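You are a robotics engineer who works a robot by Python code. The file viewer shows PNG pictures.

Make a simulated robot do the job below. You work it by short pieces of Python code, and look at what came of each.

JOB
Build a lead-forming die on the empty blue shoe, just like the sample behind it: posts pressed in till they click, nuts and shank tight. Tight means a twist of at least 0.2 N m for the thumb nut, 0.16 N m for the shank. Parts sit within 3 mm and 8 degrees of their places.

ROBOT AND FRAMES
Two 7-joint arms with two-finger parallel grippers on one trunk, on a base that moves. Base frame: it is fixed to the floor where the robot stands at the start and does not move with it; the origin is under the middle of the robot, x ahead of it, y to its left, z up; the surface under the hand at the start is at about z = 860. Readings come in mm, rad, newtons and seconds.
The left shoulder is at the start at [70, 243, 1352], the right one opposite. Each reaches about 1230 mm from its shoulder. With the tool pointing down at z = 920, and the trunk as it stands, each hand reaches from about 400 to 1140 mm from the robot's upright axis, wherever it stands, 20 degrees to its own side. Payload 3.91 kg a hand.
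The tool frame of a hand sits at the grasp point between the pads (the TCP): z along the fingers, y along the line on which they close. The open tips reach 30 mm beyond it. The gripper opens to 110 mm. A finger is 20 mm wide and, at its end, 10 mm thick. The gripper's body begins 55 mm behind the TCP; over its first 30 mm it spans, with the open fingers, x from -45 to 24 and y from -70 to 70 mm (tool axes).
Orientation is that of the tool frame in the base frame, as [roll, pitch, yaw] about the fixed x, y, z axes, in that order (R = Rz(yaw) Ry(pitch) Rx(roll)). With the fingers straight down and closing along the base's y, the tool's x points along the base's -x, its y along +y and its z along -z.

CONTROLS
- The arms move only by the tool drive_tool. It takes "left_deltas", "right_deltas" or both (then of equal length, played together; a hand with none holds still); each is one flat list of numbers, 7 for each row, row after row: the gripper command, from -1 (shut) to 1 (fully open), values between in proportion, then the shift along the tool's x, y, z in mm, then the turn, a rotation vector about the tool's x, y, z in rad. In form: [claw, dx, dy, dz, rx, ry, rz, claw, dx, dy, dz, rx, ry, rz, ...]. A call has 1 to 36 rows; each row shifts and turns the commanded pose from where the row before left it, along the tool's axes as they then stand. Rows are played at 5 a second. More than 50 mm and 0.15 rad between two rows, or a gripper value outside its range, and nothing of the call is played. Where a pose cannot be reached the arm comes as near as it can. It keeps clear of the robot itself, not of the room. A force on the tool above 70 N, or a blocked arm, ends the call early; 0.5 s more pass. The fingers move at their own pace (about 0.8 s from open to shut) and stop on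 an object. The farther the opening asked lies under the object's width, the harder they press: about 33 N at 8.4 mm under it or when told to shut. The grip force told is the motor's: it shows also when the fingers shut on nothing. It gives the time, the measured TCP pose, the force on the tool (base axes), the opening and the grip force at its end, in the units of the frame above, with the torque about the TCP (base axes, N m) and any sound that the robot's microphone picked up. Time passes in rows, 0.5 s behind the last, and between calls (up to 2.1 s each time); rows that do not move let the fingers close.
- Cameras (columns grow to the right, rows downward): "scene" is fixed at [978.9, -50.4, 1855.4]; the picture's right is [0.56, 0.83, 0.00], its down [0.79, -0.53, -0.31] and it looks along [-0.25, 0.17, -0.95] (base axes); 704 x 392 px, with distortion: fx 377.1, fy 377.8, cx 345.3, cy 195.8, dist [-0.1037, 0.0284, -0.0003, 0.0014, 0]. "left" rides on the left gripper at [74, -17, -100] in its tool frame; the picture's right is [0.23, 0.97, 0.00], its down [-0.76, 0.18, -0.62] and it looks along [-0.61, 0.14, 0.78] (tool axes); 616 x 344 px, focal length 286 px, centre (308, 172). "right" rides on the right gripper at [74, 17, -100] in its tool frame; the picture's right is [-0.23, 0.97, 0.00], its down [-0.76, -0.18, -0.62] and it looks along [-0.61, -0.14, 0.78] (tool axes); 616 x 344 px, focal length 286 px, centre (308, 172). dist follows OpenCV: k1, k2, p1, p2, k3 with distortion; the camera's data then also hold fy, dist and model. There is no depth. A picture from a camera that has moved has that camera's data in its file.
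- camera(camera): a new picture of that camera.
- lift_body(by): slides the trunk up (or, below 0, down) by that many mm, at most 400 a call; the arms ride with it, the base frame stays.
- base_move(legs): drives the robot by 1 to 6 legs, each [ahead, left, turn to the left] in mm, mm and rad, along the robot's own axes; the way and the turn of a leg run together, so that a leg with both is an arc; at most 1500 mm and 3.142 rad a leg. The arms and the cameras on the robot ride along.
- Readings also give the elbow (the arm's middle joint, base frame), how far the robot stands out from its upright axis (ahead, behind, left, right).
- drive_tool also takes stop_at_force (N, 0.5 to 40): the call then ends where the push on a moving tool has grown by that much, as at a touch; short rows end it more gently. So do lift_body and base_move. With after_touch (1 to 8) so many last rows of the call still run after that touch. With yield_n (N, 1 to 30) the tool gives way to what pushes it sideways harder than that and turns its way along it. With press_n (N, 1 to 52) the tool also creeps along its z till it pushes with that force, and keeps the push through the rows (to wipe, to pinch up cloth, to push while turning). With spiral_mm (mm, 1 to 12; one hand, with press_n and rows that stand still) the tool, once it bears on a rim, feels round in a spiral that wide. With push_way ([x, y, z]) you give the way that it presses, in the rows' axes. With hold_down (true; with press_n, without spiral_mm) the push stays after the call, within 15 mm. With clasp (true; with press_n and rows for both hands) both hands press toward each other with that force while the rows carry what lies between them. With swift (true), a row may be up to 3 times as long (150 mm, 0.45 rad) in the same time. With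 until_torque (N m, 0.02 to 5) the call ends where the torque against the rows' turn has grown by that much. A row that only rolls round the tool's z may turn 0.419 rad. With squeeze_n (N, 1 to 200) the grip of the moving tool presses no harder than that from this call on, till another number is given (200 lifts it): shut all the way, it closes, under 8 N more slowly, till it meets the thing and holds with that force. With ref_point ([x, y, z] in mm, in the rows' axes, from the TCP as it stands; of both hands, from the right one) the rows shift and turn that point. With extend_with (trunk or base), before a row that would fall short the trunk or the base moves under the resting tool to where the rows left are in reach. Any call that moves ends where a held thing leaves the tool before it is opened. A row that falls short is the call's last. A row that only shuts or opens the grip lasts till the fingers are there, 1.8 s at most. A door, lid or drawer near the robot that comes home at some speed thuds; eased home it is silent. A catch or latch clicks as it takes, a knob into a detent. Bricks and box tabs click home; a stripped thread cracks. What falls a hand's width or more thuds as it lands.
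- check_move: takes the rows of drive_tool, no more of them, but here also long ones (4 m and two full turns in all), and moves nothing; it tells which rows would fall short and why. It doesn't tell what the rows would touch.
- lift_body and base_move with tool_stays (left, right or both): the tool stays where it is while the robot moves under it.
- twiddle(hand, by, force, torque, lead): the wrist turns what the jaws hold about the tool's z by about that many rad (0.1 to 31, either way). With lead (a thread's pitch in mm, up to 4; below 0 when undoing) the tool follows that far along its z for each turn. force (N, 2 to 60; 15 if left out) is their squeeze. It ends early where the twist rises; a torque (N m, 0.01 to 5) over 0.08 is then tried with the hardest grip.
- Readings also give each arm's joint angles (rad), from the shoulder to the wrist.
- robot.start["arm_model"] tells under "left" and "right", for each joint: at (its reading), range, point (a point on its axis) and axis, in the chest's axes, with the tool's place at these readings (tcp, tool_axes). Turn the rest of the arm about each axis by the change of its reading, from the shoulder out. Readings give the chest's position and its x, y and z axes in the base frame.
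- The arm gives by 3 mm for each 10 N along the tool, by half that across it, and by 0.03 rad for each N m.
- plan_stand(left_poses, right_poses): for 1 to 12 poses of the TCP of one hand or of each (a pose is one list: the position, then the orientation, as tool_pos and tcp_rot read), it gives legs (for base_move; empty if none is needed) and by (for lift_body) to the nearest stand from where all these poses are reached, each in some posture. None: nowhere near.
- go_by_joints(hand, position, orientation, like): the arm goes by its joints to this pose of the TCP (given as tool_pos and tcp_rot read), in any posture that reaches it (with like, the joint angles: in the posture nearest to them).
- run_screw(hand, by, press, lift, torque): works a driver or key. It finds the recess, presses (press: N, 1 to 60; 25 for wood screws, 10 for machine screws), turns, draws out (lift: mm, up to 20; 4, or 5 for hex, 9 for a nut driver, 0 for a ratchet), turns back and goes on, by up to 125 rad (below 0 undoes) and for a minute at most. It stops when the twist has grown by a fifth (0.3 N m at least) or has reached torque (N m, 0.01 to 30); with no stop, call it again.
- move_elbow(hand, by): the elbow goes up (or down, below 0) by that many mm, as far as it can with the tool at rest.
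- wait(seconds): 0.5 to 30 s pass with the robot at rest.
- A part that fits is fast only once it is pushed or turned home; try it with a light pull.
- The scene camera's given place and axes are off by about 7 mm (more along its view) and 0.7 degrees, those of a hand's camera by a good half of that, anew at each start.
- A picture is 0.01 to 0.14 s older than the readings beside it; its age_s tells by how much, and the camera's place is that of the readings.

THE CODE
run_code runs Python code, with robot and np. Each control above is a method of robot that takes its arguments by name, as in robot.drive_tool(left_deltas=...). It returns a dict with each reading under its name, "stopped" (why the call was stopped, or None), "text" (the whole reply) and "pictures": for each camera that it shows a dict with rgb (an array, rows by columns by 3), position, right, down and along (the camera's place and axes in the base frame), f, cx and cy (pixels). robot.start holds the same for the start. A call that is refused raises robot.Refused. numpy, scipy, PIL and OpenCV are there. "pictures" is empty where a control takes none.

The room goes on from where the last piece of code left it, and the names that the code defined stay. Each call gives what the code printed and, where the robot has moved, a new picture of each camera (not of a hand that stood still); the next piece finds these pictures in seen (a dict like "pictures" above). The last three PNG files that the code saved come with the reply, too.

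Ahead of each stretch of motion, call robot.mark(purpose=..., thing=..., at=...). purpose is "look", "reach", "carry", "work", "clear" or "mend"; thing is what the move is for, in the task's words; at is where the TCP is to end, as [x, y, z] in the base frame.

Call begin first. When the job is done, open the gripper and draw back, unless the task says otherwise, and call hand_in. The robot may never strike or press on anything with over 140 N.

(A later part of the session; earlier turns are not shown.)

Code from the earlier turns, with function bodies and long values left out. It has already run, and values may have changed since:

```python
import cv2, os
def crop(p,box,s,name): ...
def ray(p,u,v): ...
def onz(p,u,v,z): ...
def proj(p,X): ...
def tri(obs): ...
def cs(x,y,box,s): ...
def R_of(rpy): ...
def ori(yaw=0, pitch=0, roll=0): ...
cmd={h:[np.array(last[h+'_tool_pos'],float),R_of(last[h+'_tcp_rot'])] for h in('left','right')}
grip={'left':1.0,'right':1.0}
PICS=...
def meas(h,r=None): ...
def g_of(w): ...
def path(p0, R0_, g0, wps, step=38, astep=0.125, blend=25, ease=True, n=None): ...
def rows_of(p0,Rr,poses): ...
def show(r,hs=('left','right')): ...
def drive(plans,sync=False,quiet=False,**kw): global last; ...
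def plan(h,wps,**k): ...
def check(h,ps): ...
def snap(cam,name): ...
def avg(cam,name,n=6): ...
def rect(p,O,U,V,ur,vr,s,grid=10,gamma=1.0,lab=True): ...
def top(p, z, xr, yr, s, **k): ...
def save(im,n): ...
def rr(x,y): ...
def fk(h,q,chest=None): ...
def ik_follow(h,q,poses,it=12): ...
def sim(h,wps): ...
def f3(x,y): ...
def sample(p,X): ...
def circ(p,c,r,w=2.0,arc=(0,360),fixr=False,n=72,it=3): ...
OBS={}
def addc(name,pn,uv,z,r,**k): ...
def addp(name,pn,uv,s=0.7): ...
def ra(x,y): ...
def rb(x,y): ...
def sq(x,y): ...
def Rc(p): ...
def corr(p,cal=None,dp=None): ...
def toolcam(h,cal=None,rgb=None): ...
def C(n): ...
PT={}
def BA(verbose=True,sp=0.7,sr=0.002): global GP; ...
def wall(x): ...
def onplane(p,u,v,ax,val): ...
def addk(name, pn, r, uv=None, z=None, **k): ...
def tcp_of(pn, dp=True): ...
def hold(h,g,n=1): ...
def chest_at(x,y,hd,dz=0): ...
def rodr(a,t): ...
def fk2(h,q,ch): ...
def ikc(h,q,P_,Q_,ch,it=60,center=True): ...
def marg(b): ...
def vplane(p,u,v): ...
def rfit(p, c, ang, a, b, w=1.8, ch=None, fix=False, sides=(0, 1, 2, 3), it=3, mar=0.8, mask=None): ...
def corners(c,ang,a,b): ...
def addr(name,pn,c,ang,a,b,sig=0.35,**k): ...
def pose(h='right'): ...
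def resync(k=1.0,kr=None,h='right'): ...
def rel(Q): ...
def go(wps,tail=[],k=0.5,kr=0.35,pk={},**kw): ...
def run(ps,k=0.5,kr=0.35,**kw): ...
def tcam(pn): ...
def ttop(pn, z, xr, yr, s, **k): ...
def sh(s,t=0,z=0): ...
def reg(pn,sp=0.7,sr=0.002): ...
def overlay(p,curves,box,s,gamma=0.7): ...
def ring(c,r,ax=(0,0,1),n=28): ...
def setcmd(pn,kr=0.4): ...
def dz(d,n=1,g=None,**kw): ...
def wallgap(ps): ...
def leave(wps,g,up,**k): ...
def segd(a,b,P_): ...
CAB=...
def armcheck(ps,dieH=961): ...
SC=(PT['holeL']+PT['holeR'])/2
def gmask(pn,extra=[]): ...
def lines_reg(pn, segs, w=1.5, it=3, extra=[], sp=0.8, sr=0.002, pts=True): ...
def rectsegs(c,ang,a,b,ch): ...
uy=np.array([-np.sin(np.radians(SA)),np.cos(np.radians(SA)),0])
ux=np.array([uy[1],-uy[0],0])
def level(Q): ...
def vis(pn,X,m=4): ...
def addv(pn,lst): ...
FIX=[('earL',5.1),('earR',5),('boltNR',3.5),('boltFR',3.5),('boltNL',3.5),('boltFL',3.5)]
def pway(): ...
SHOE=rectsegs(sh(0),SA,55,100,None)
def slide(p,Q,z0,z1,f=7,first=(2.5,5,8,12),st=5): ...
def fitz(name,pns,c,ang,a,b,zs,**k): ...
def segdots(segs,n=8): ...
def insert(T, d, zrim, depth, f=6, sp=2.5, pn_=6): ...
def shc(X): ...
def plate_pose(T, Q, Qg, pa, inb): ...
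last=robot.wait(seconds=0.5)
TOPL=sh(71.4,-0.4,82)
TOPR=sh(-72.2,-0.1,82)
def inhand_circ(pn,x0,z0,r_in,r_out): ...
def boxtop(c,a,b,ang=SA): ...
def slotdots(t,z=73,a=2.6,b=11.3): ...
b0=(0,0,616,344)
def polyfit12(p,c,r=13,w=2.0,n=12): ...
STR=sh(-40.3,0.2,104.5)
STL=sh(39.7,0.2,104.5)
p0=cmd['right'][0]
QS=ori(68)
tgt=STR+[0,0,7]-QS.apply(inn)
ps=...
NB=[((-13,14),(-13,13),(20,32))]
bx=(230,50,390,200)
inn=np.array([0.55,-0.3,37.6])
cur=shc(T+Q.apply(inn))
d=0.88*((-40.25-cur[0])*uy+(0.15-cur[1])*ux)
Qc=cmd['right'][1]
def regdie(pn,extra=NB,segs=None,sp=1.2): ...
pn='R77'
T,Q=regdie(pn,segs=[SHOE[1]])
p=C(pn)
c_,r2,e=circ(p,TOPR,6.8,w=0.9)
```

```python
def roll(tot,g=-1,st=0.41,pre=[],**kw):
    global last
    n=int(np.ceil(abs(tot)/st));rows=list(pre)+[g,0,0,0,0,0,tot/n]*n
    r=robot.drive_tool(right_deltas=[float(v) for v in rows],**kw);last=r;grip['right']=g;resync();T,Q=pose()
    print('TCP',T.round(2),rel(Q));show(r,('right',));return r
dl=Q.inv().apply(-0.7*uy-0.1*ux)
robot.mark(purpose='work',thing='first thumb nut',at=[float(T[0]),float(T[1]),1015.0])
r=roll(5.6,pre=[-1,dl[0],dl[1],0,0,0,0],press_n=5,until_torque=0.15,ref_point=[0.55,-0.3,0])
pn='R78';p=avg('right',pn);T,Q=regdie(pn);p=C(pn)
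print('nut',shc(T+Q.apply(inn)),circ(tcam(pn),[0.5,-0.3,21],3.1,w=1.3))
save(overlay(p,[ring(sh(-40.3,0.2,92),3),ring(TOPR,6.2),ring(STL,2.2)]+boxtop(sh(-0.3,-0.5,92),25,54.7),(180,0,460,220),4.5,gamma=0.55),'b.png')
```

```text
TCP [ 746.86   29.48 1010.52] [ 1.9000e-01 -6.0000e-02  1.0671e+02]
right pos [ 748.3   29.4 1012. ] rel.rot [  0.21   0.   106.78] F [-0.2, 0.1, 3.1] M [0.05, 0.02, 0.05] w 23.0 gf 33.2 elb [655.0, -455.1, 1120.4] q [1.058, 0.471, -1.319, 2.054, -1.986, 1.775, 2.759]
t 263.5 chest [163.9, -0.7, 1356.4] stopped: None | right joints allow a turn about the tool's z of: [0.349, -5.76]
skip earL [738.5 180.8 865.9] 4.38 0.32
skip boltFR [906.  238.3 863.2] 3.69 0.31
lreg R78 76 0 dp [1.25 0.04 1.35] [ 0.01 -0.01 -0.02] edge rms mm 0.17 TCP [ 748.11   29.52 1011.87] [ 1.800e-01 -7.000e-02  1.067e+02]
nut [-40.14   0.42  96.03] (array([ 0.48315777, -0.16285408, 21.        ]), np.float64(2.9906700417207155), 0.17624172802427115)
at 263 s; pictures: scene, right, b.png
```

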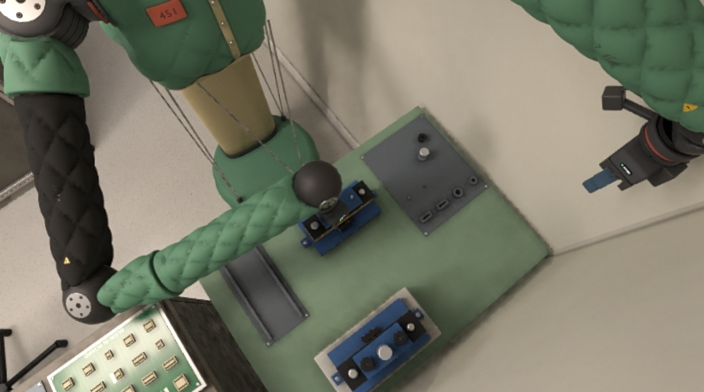

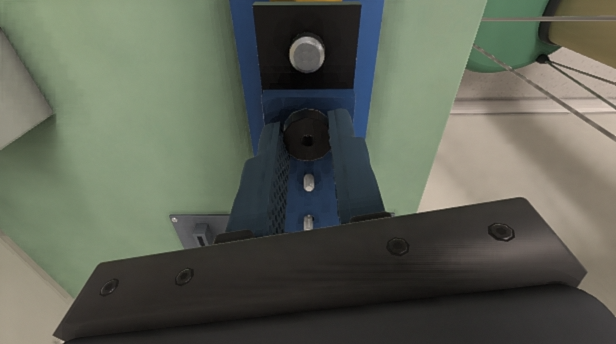

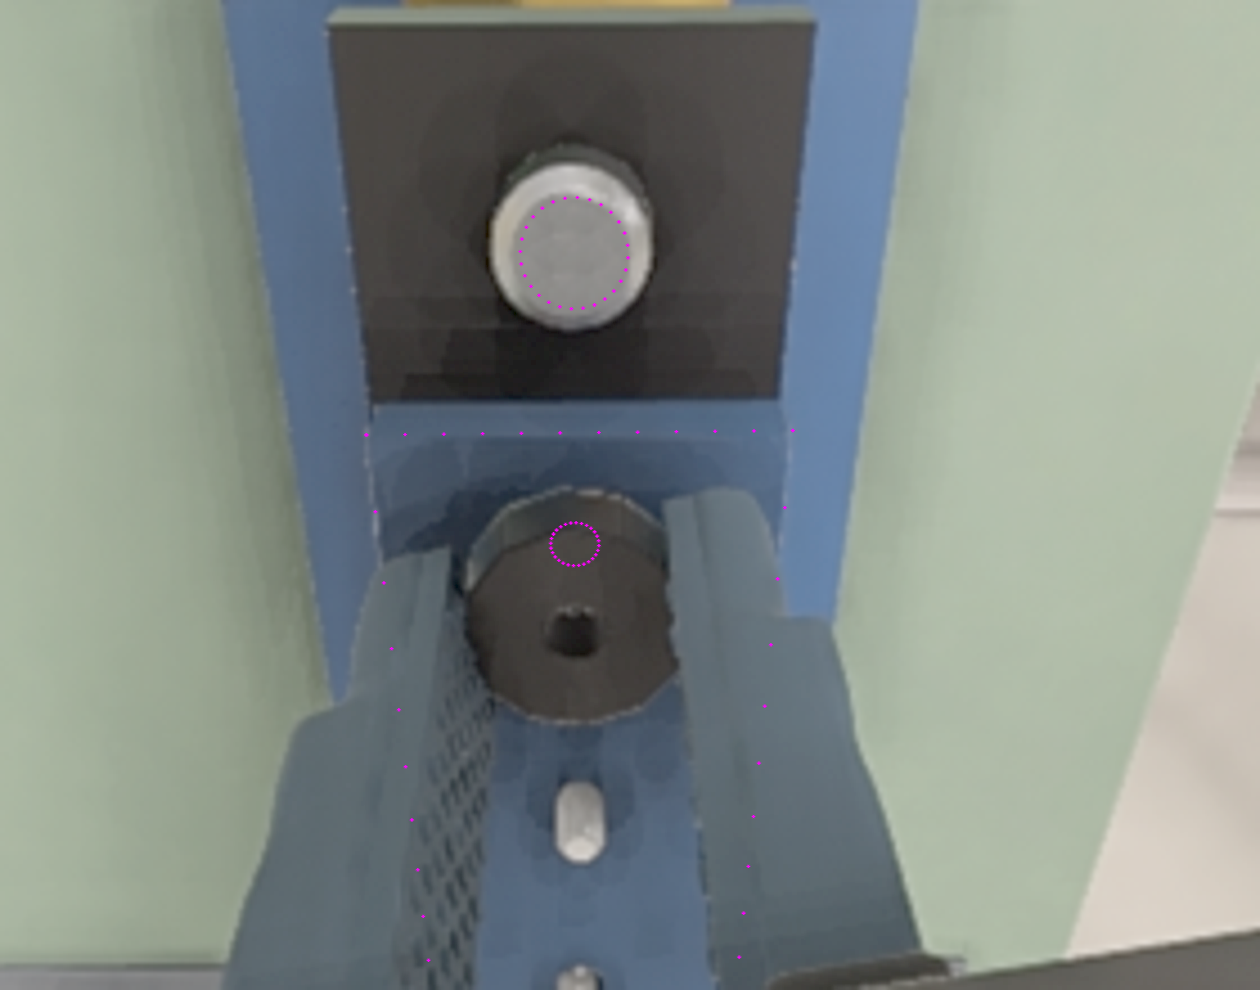

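```python
armcheck(hold('right',-1,1))
robot.mark(purpose='work',thing='first thumb nut',at=[float(T[0]),float(T[1]),1012.0])
r=roll(-3.4,g=g_of(32),pre=[g_of(32),0,0,0,0,0,0],ref_point=[0.5,-0.2,0])
armcheck(hold('right',-1,1))
pn='R79';p=avg('right',pn);T,Q=regdie(pn);p=C(pn)
zt=T[2]-(SC[2]+96+16.6)
print(zt,circ(tcam(pn),[0.5,-0.3,zt],3.1,w=1.8),circ(tcam(pn),[0.5,-0.3,zt],12.3,w=1.8))
crop(p,(180,0,460,220),4.5,'b.png')
```

```text
axis gap to cabinet/die [121. 230.] end elbow [ 653. -456. 1119.] q [ 1.05  0.47 -1.32  2.03 -1.98  1.76  2.74]
TCP [ 748.04   29.07 1008.83] [  0.22   0.09 -58.08]
right pos [ 748.3   27.6 1008.8] rel.rot [  0.21   0.23 -58.25] F [-0.5, -0.5, -0.3] M [-0.01, 0.0, -0.03] w 32.2 gf 0.0 elb [698.9, -468.6, 1251.0] q [1.361, 0.499, -1.651, 2.058, -1.831, 1.497, -0.55]
t 266.2 chest [163.5, -0.5, 1355.9] stopped: None | right joints allow a turn about the tool's z of: [3.665, -2.443]
axis gap to cabinet/die [229. 238.] end elbow [ 698. -468. 1248.] q [ 1.36  0.5  -1.65  2.03 -1.83  1.49 -0.58]
skip earR [752.9 -42.4 865.9] 5.58 0.32
skip rkNL [ 656.1 -152.4  862.9] 2.93 0.37
lreg R79 59 0 dp [0.5  0.03 2.86] [-0.01 -0.01  0.  ] edge rms mm 0.5 TCP [ 748.54   29.1  1011.69] [  0.22   0.07 -58.07]
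20.85411824079074 (array([-0.64866497, -0.35931528, 20.85411824]), np.float64(3.1085965748594577), 0.17168003049395367) (array([-0.28634984, -0.48713991, 20.85411824]), np.float64(12.723380702869337), 0.2735402985859083)
at 266 s; pictures: scene, right, b.png
```

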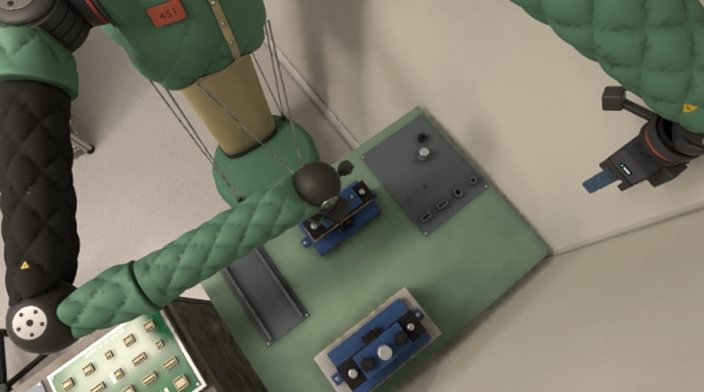

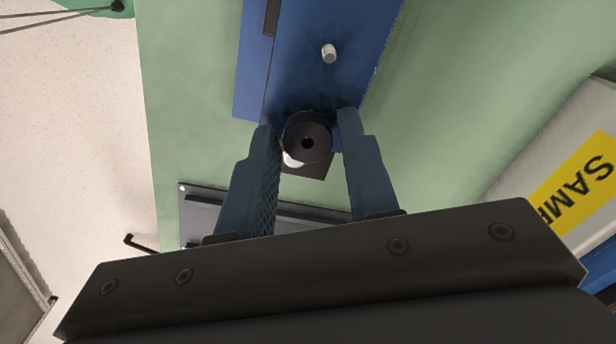

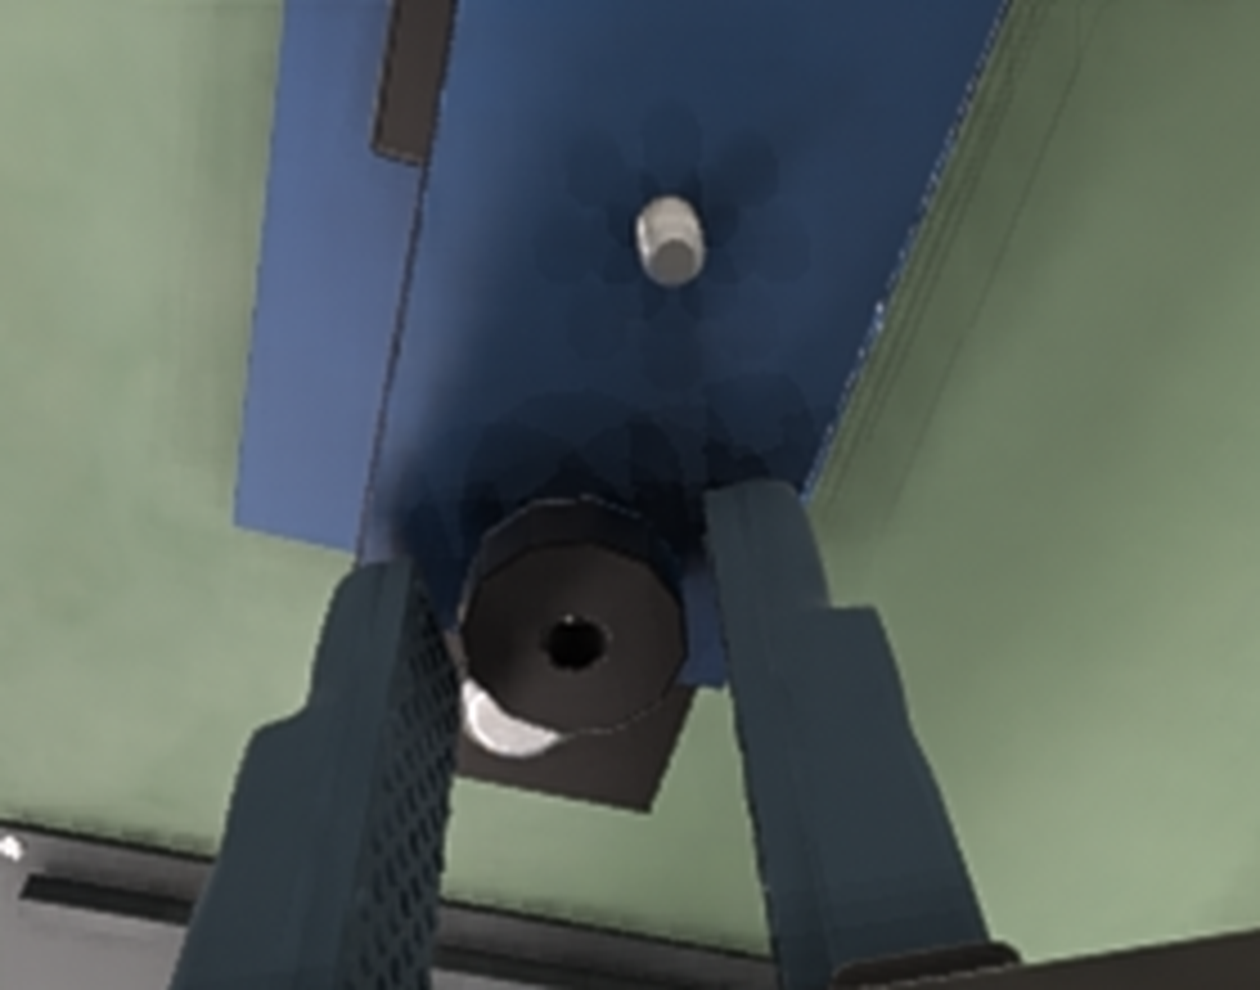

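```python
robot.mark(purpose='work',thing='first thumb nut',at=[748.2,28.8,1006.0])
r=robot.twiddle(hand='right',by=20,force=15,torque=0.3,lead=1.0);last=r
print(r['text']);resync();grip['right']=g_of(r['right_width'])
pn='R80';p=avg('right',pn);T,Q=tcp_of(pn);print(T,rel(Q));crop(C(pn),(180,0,460,220),4.5,'b.png')
```

```text
clock: 325.3
left_tool_pos: [1019.7, 394.6, 1337.3]
left_tcp_rot: [-3.135, -0.002, -3.141]
left_ft_force: [-0.2, -0.2, 0.5]
left_mean force: [0.08, 0.0, 0.01]
left_moment: [0.02, -0.02, -0.01]
left_width: 40.3
left_grip_force: 0.0
left_joint angles: [2.335, -0.269, 2.466, 1.475, 0.71, 1.175, 2.468]
left_elbow: [622.2, 119.9, 1703.2]
right_tool_pos: [746.7, 27.8, 1007.2]
right_tcp_rot: [-3.14, -0.01, -1.194]
right_ft_force: [-0.8, -0.2, 0.0]
right_mean force: [0.17, 0.32, -0.15]
right_moment: [0.01, -0.03, -0.01]
right_width: 39.4
right_grip_force: 0.0
right_joint angles: [0.883, 0.421, -1.141, 2.056, -2.115, 1.93, 2.588]
right_elbow: [620.2, -433.0, 1048.0]
trunk travel left (down, up): [-802.0, 138.0]
robot x, y, heading: [149.9, 0.5, -0.001]
stands out: [937.0, 270.0, 461.0, 521.0]
chest position: [163.7, -1.1, 1356.9]
chest axes: [[0.9999, 0.0, -0.0101], [0.0, 1.0, 0.0004], [0.0101, -0.0004, 0.9999]]
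fingers rolled: 19.024
strokes: 7
[ 746.33200651   26.58453115 1006.03082453] [ -0.17   0.56 111.54]
at 325 s; pictures: scene, right, b.png
```

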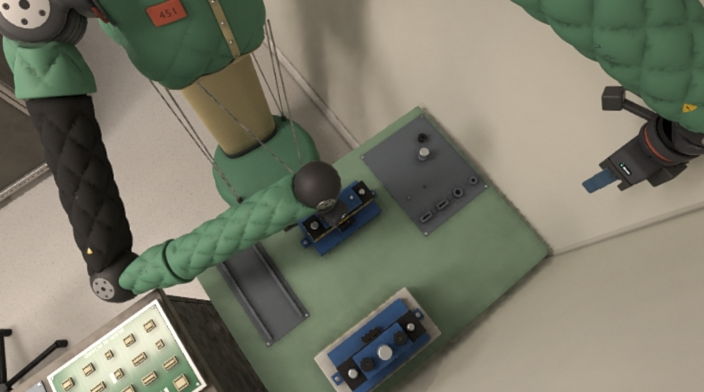

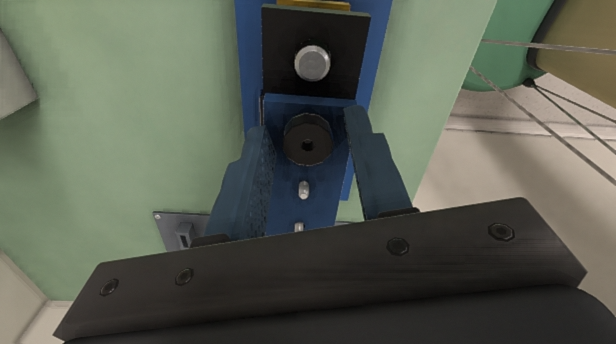

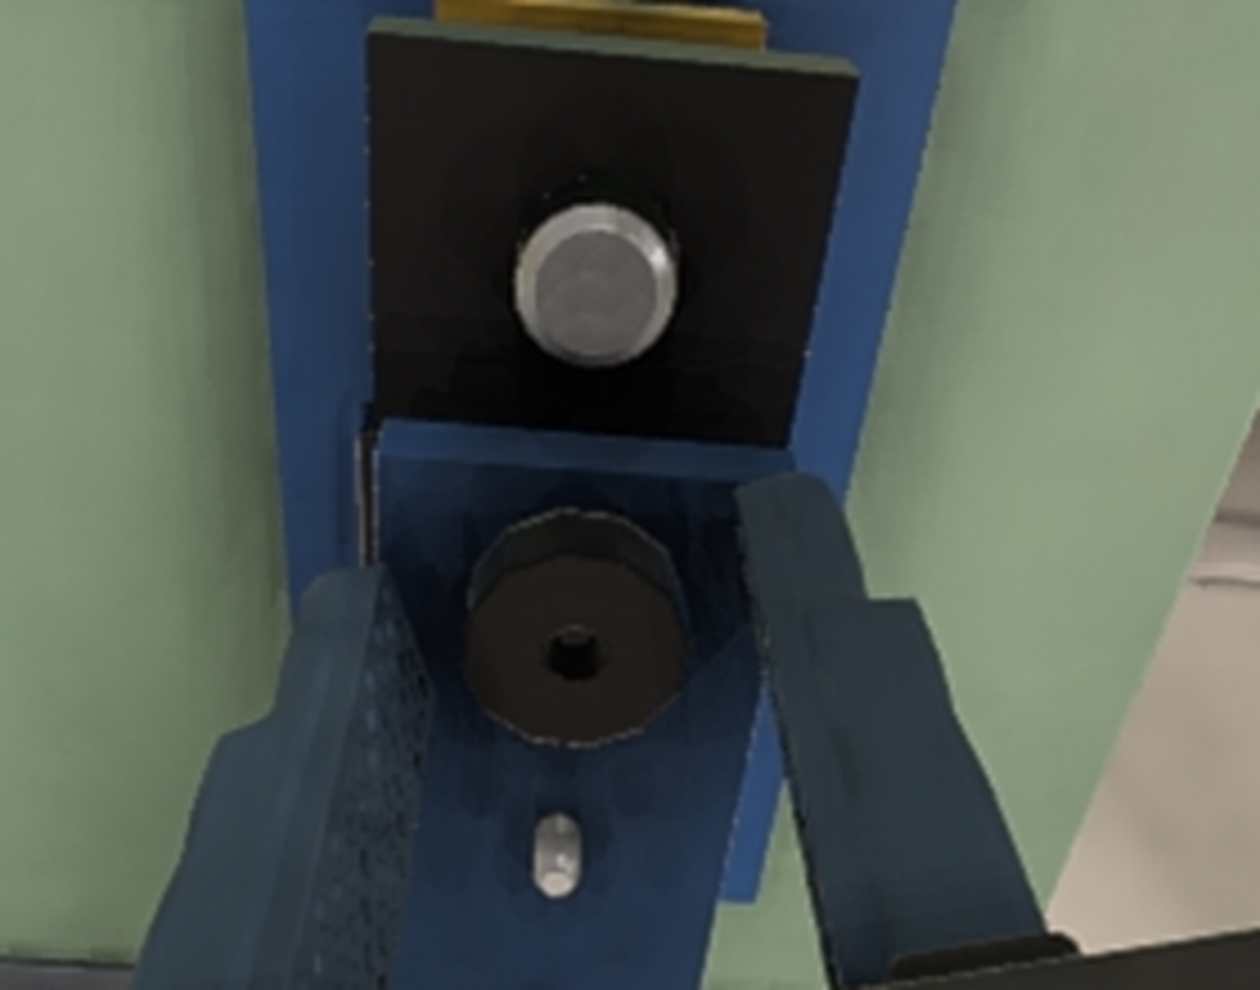

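```python
armcheck(hold('right',0,1));print(CAB.shape,CAB.min(0),CAB.max(0))
def die_h(pn,sN=-40.2,extra=NB,h0=111):
    p=C(pn);cam=shc(p['position']);out={}
    c_,r2,e=circ(p,TOPR if sN<0 else TOPL,6.3 if sN<0 else 5.0,w=0.8);out['post']=(shc(c_)[:2],round(r2,2))
    for nm,r_ in (('hole',3.1),('rim',12.3)):
        c_,r2,e=circ(p,sh(sN,0.2,h0),r_,w=1.6);s=shc(c_);f=np.linalg.norm(np.array([sN,0.2])-cam[:2])/np.linalg.norm(s[:2]-cam[:2])
        out[nm]=(s[:2],round(r2,2),round(cam[2]-(cam[2]-h0)*f,2))
    print(pn,out)
addp('boltFR',pn,(157.5,216),0.8)
T,Q=lines_reg(pn,[SHOE[1],SHOE[3]],sp=1.2,w=2.5,extra=NB)
for q in ('R78','R80'): die_h(q)
bx=(180,0,460,220)
for q,uvs in (('R78',[(328,27),(816,24),(582,843)]),('R80',[(367,36),(858,76),(555,881)])):
    print(q,[shc(onz(C(q),*cs(*uv,bx,4.5),SC[2]+z)) for uv,z in zip(uvs,(72,72,103.2))])
ims=[(255*(top(C(q),SC[2]+111,(728,768),(8,48),15)/255.)**0.5).astype(np.uint8) for q in('R78','R80')];save(np.hstack(ims),'a.png')
```

```text
axis gap to cabinet/die [ 86. 215.] end elbow [ 619. -434. 1048.] q [ 0.88  0.42 -1.14  2.03 -2.11  1.92  2.57]
(80, 3) [ 699. -768. 1009.] [1089.    -352.455 1009.   ]
lreg R80 64 1 dp [1.33 1.52 1.24] [ 0.04 -0.02  0.01] edge rms mm 0.14 TCP [ 747.66   28.1  1007.27] [ -0.2    0.53 111.55]
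R78 {'post': (array([-71.93,   0.3 ]), np.float64(6.94)), 'hole': (array([-39.07,   0.32]), np.float64(3.04), np.float64(112.76)), 'rim': (array([-39.58,   0.34]), np.float64(12.62), np.float64(111.97))}
R80 {'post': (array([-70.9,  -0.1]), np.float64(7.0)), 'hole': (array([-40.47,  -0.06]), np.float64(2.82), np.float64(110.61)), 'rim': (array([-40.98,  -0.11]), np.float64(12.39), np.float64(109.83))}
R78 [array([-93.8 ,  26.85,  72.  ]), array([-93.59, -27.07,  72.  ]), array([ -0.5 ,  -0.36, 103.2 ])]
R80 [array([-93.29,  26.56,  72.  ]), array([-93.57, -27.2 ,  72.  ]), array([  0.45,  -0.48, 103.2 ])]
at 325 s; pictures: a.png
```

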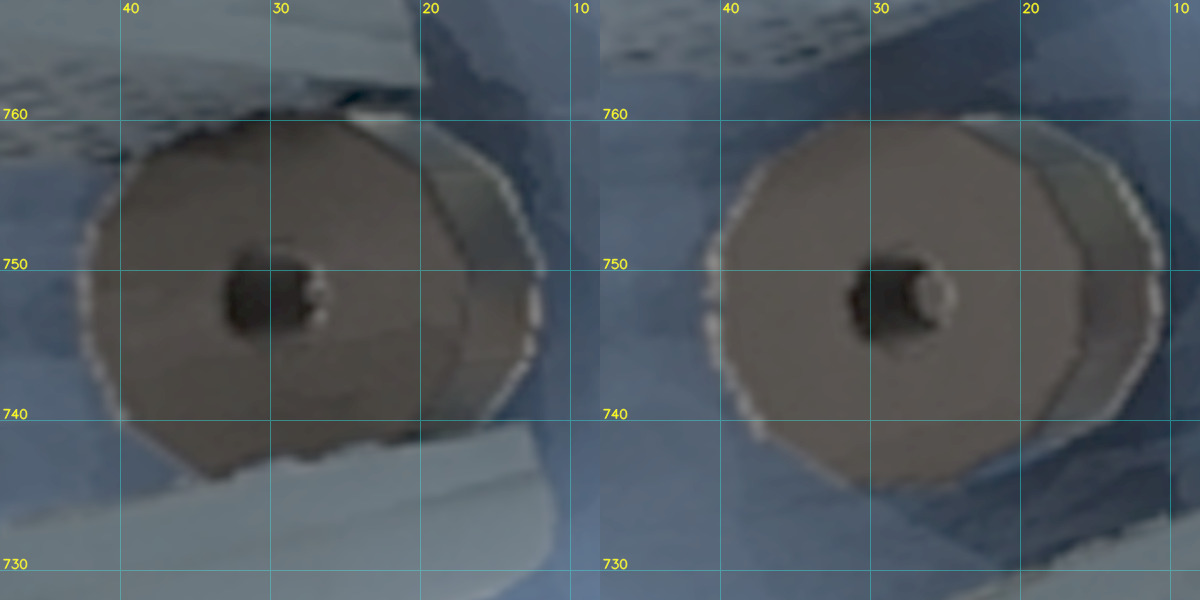

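```python
robot.mark(purpose='work',thing='first thumb nut',at=[748.2,29.0,1007.0])
dl=Q.inv().apply(np.array([0.4,1.3,0.3]))
g=g_of(34)
r=roll(-4.8,g=g,pre=[g,dl[0],dl[1],dl[2],0,0,0])
armcheck(hold('right',-1,1))
pn='R81';p=avg('right',pn);T,Q=regdie(pn,segs=[SHOE[1]]);p=C(pn)
zt=T[2]-(SC[2]+109.3)
print(zt,circ(tcam(pn),[0,0,zt],3.1,w=1.8),circ(tcam(pn),[0,0,zt],12.3,w=1.8));die_h(pn,h0=109.5)
crop(p,(180,0,460,220),4.5,'b.png')
```

```text
TCP [ 747.82   28.5  1005.8 ] [-0.38 -0.3  26.83]
right pos [ 747.4   28.7 1006.9] rel.rot [-0.21 -0.23 26.62] F [-0.2, -1.0, 0.0] M [-0.01, 0.03, -0.03] w 33.4 gf 0.1 elb [706.1, -466.4, 1268.6] q [1.395, 0.492, -1.693, 2.058, -1.822, 1.468, -2.019]
t 328.4 chest [164.8, 0.6, 1355.5] stopped: None | right joints allow a turn about the tool's z of: [5.236, -0.873]
axis gap to cabinet/die [242. 238.] end elbow [ 705. -468. 1266.] q [ 1.39  0.5  -1.7   2.03 -1.82  1.46 -2.05]
skip earL [737.9 181.4 865.9] 4.3 0.48
skip earR [755.9 -39.2 865.9] 8.33 0.23
skip boltFL [891.4 462.4 863.3] 2.84 0.37
lreg R81 23 1 dp [ 1.8  -0.11 -0.97] [ 0.02  0.01 -0.4 ] edge rms mm 0.14 TCP [ 749.62   28.38 1004.83] [-0.36 -0.3  26.43]
17.294758180371673 (array([ 1.3015092 , -0.23244634, 17.29475818]), np.float64(2.59011521326465), 0.3728133277785266) (array([ 2.18634425, -0.02542073, 17.29475818]), np.float64(12.428948374401765), 0.421764215742237)
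R81 {'post': (array([-72.53,   1.36]), np.float64(7.05)), 'hole': (array([-41.73,   0.34]), np.float64(2.66), np.float64(109.34)), 'rim': (array([-41.89,  -0.37]), np.float64(12.36), np.float64(108.24))}
at 328 s; pictures: scene, right, b.png
```

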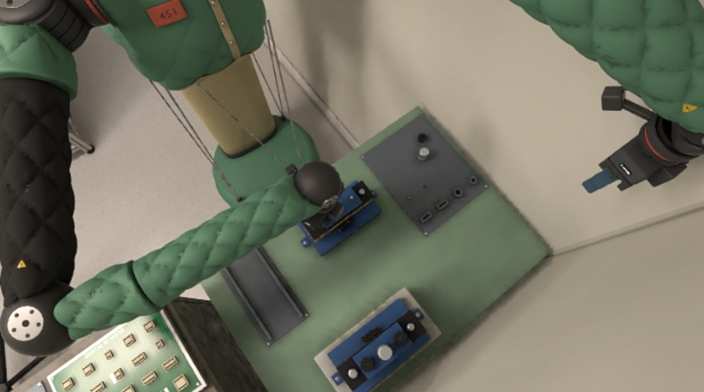

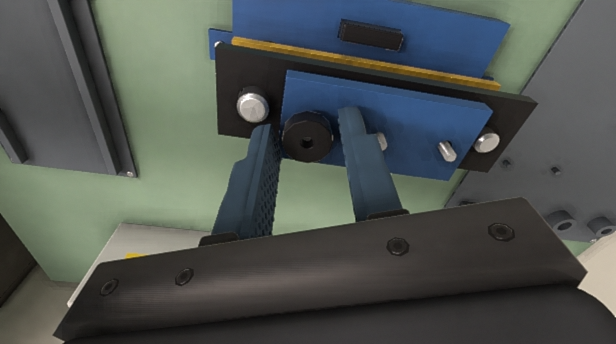

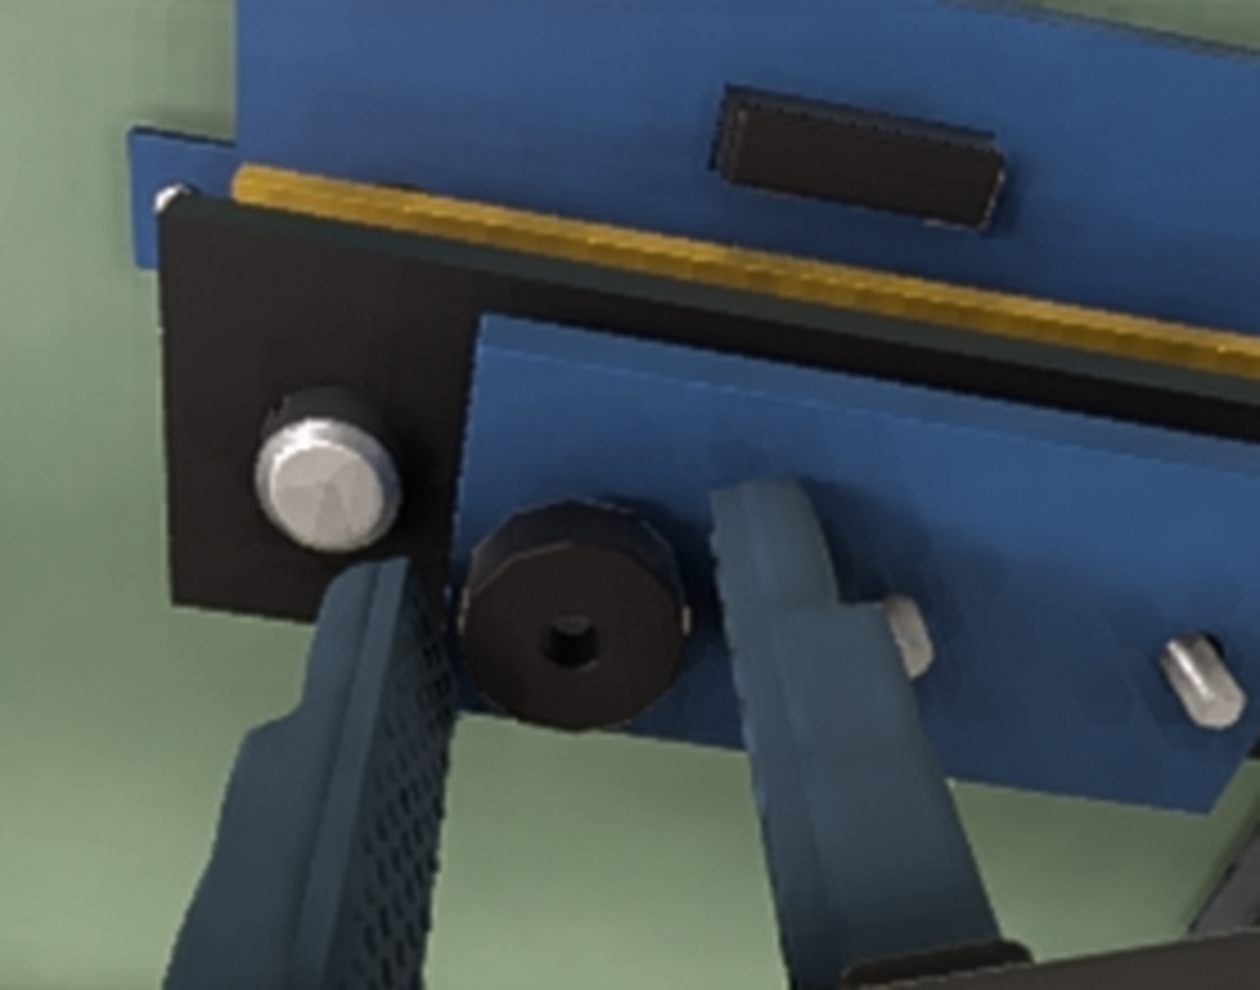

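```python
robot.mark(purpose='work',thing='first thumb nut',at=[748.2,29.0,1005.0])
r=robot.twiddle(hand='right',by=12.5,force=15,torque=0.3,lead=1.0);last=r
print('\n'.join(l for l in r['text'].split('\n') if not l.startswith('left_')));resync();grip['right']=g_of(r['right_width'])
pn='R82';p=avg('right',pn);T,Q=tcp_of(pn);print(T,rel(Q));crop(C(pn),(180,0,460,220),4.5,'b.png')
```

```text
clock: 366.4
right_tool_pos: [749.1, 28.3, 1008.2]
right_tcp_rot: [3.138, -0.003, 0.518]
right_ft_force: [0.2, -0.4, -0.7]
right_mean force: [-0.03, 0.5, -0.23]
right_moment: [0.01, -0.02, 0.01]
right_width: 37.8
right_grip_force: 0.1
right_joint angles: [1.105, 0.485, -1.377, 2.056, -1.967, 1.73, 0.979]
right_elbow: [666.9, -462.3, 1140.3]
trunk travel left (down, up): [-802.0, 138.0]
robot x, y, heading: [149.9, 0.5, -0.001]
stands out: [937.0, 270.0, 461.0, 544.0]
chest position: [164.7, 0.7, 1355.5]
chest axes: [[0.9999, 0.0, -0.0104], [0.0, 1.0, 0.0005], [0.0104, -0.0005, 0.9999]]
fingers rolled: 12.497
strokes: 5
[ 748.89338688   27.49969616 1007.10341771] [   0.31    0.24 -150.27]
at 366 s; pictures: scene, right, b.png
```

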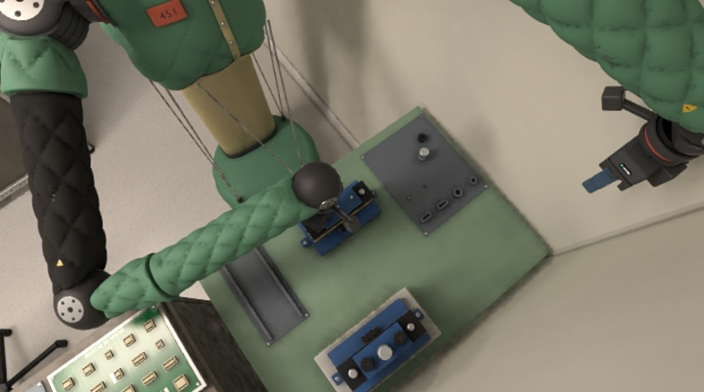

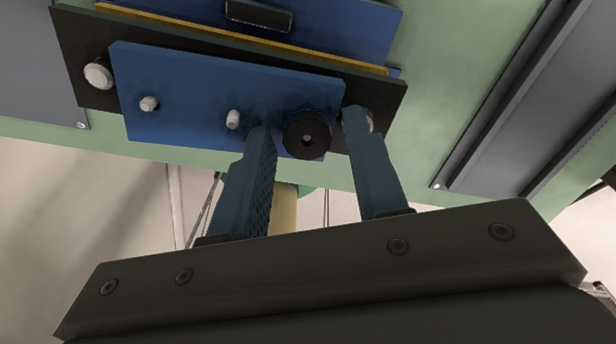

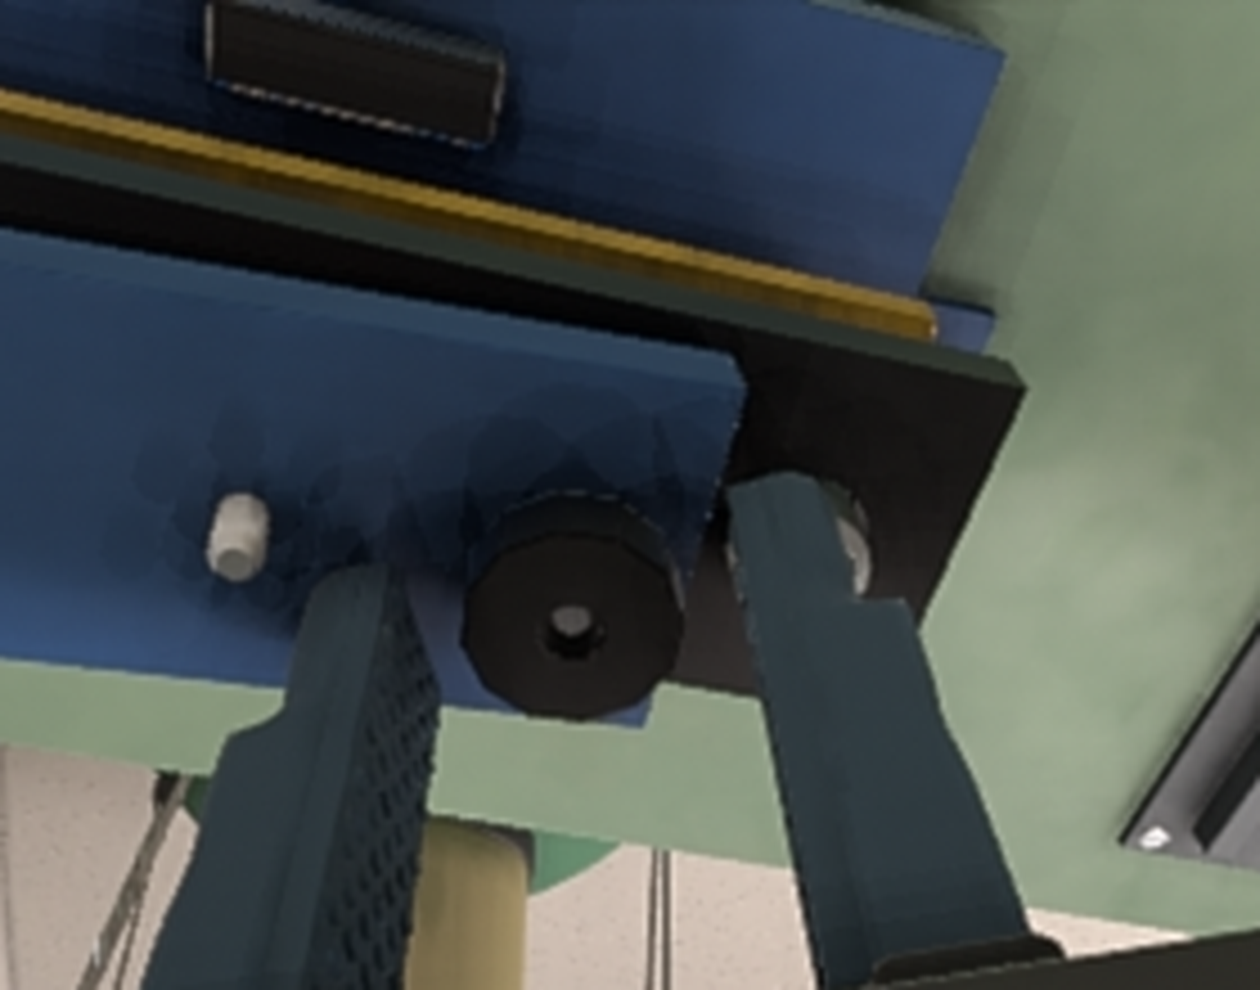

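```python
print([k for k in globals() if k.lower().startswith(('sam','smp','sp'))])
s=PICS['S1'];X=onz(s,385,353,1030);print(X)
names=[n for n in PICS if PICS[n].get('hand') and vis(n,X-[0,0,30],5)];print(names)
ims=[]
for n in names[:8]:
    q=C(n);uv=proj(q,X-[0,0,30])[0];h=80
    bb=(int(uv[0])-h,int(uv[1])-h,int(uv[0])+h,int(uv[1])+h)
    im=overlay(q,[],bb,2.2,gamma=0.6).copy();cv2.putText(im,n,(4,16),0,0.55,(255,255,0),1);ims.append(im[:350,:350])
while len(ims)%4: ims.append(np.zeros((350,350,3),np.uint8))
if ims: save(np.vstack([np.hstack(ims[i:i+4]) for i in range(0,len(ims),4)]),'a.png')
save(overlay(C('R82'),[],(275,100,340,170),14,gamma=0.4),'b.png')
```

```text
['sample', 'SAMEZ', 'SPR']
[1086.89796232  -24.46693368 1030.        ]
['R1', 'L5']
at 366 s; pictures: a.png, b.png
```

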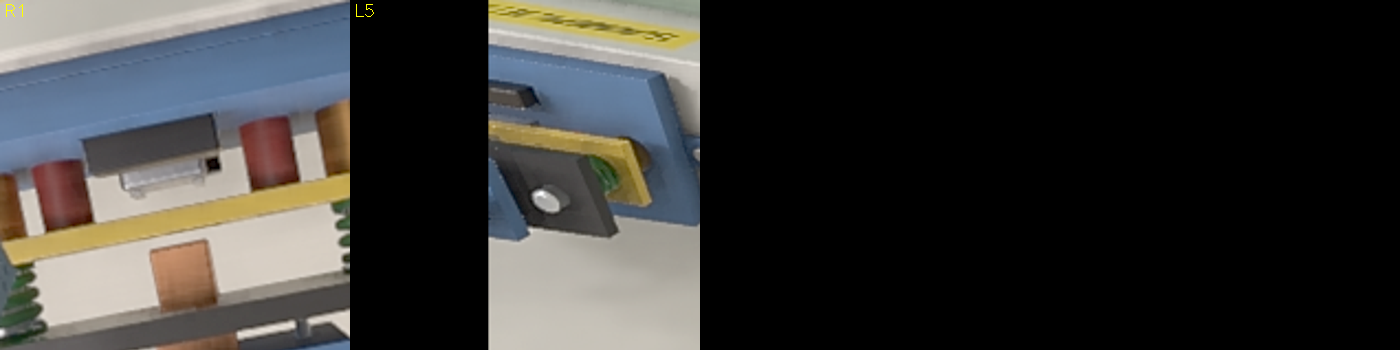

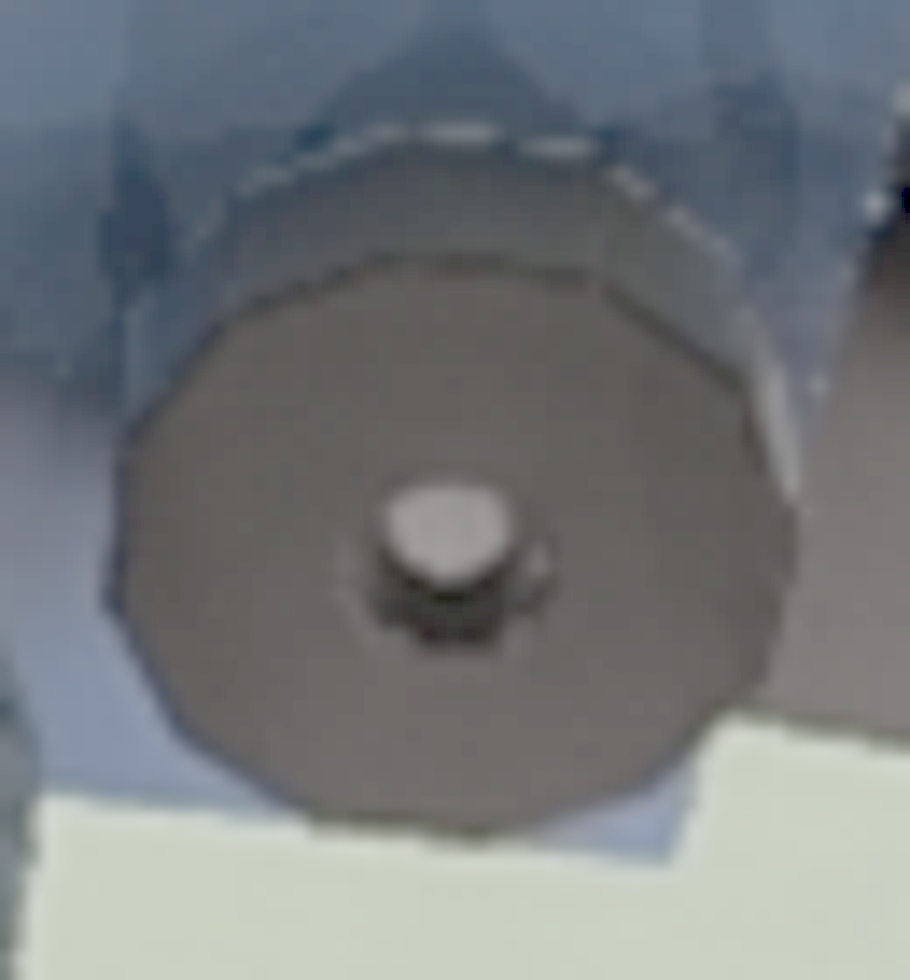

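```python
robot.mark(purpose='work',thing='first thumb nut',at=[748.2,29.0,1005.5])
dl=Q.inv().apply(np.array([-0.6,0.8,-1.0]))
g=g_of(33)
r=roll(-3.55,g=g,pre=[g,dl[0],dl[1],dl[2],0,0,0])
r=robot.twiddle(hand='right',by=9.3,force=15,torque=0.3,lead=1.0);last=r
print('\n'.join(l for l in r['text'].split('\n') if not l.startswith('left_')));resync();grip['right']=g_of(r['right_width'])
pn='R83';p=avg('right',pn);T,Q=tcp_of(pn);print(T,rel(Q));save(overlay(C(pn),[],(275,100,340,170),14,gamma=0.4),'b.png')
```

```text
TCP [ 747.09   28.46 1005.  ] [-0.39  0.09 53.16]
right pos [ 747.5   27.5 1007.2] rel.rot [-0.55  0.11 53.38] F [-0.7, 0.0, 0.2] M [-0.01, 0.0, 0.0] w 32.4 gf 0.0 elb [707.8, -463.7, 1272.9] q [1.407, 0.49, -1.707, 2.058, -1.815, 1.461, -2.478]
t 368.9 chest [164.9, 0.8, 1355.5] stopped: None | right joints allow a turn about the tool's z of: [5.76, -0.524]
clock: 400.2
right_tool_pos: [748.2, 28.6, 1011.6]
right_tcp_rot: [3.132, -0.002, 1.06]
right_ft_force: [-0.4, -0.5, -0.1]
right_mean force: [-0.08, -0.01, 0.13]
right_moment: [-0.01, -0.01, 0.01]
right_width: 39.8
right_grip_force: 0.1
right_joint angles: [1.15, 0.492, -1.422, 2.059, -1.944, 1.693, 0.457]
right_elbow: [671.8, -463.0, 1159.9]
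trunk travel left (down, up): [-802.0, 138.0]
robot x, y, heading: [149.9, 0.5, -0.001]
stands out: [937.0, 270.0, 461.0, 545.0]
chest position: [164.7, 0.7, 1355.5]
chest axes: [[0.9999, 0.0, -0.0104], [0.0, 1.0, 0.0005], [0.0104, -0.0005, 0.9999]]
fingers rolled: 9.303
strokes: 4
[ 748.70073806   28.24073026 1008.93555408] [ 4.5000e-01  1.0000e-01 -1.1934e+02]
at 400 s; pictures: scene, right, b.png
```

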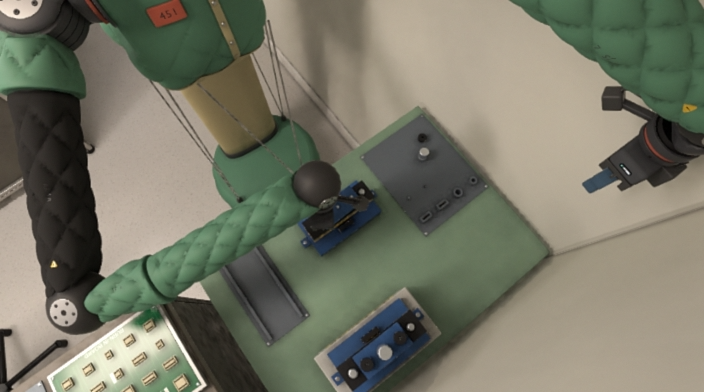

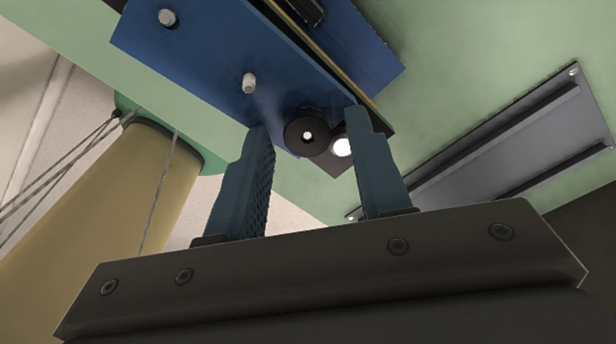

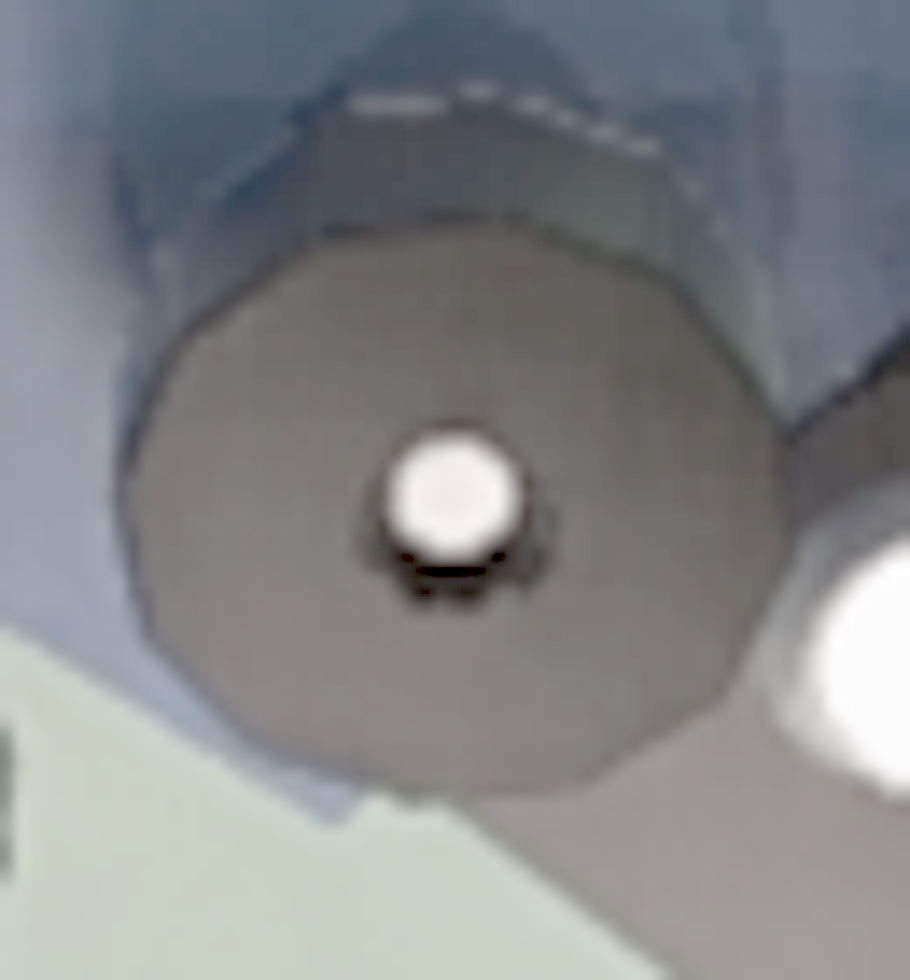

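```python
ims=[]
for q,X in (('R81',STL),('R82',STL),('R83',STL),('R81',sh(0,0,98)),('R82',sh(0,0,98)),('R83',sh(0,0,98))):
    uv=proj(C(q),X-[0,0,5] if X is STL else X)[0];bb=(int(uv[0])-20,int(uv[1])-20,int(uv[0])+20,int(uv[1])+20);print(q,bb)
    ims.append(overlay(C(q),[],bb,11,gamma=0.6))
save(np.vstack([np.hstack(ims[:3]),np.hstack(ims[3:])]),'a.png')
save(overlay(C('R1'),[],(0,0,616,344),2.2,gamma=0.6),'b.png')
p=avg('scene','S9',n=10);save(overlay(p,[],(310,280,450,392),9,gamma=0.6),'c.png')
```

```text
R81 (433, 133, 473, 173)
R82 (124, 83, 164, 123)
R83 (143, -5, 183, 35)
R81 (363, 121, 403, 161)
R82 (207, 97, 247, 137)
R83 (223, 59, 263, 99)
at 400 s; pictures: a.png, b.png, c.png
```

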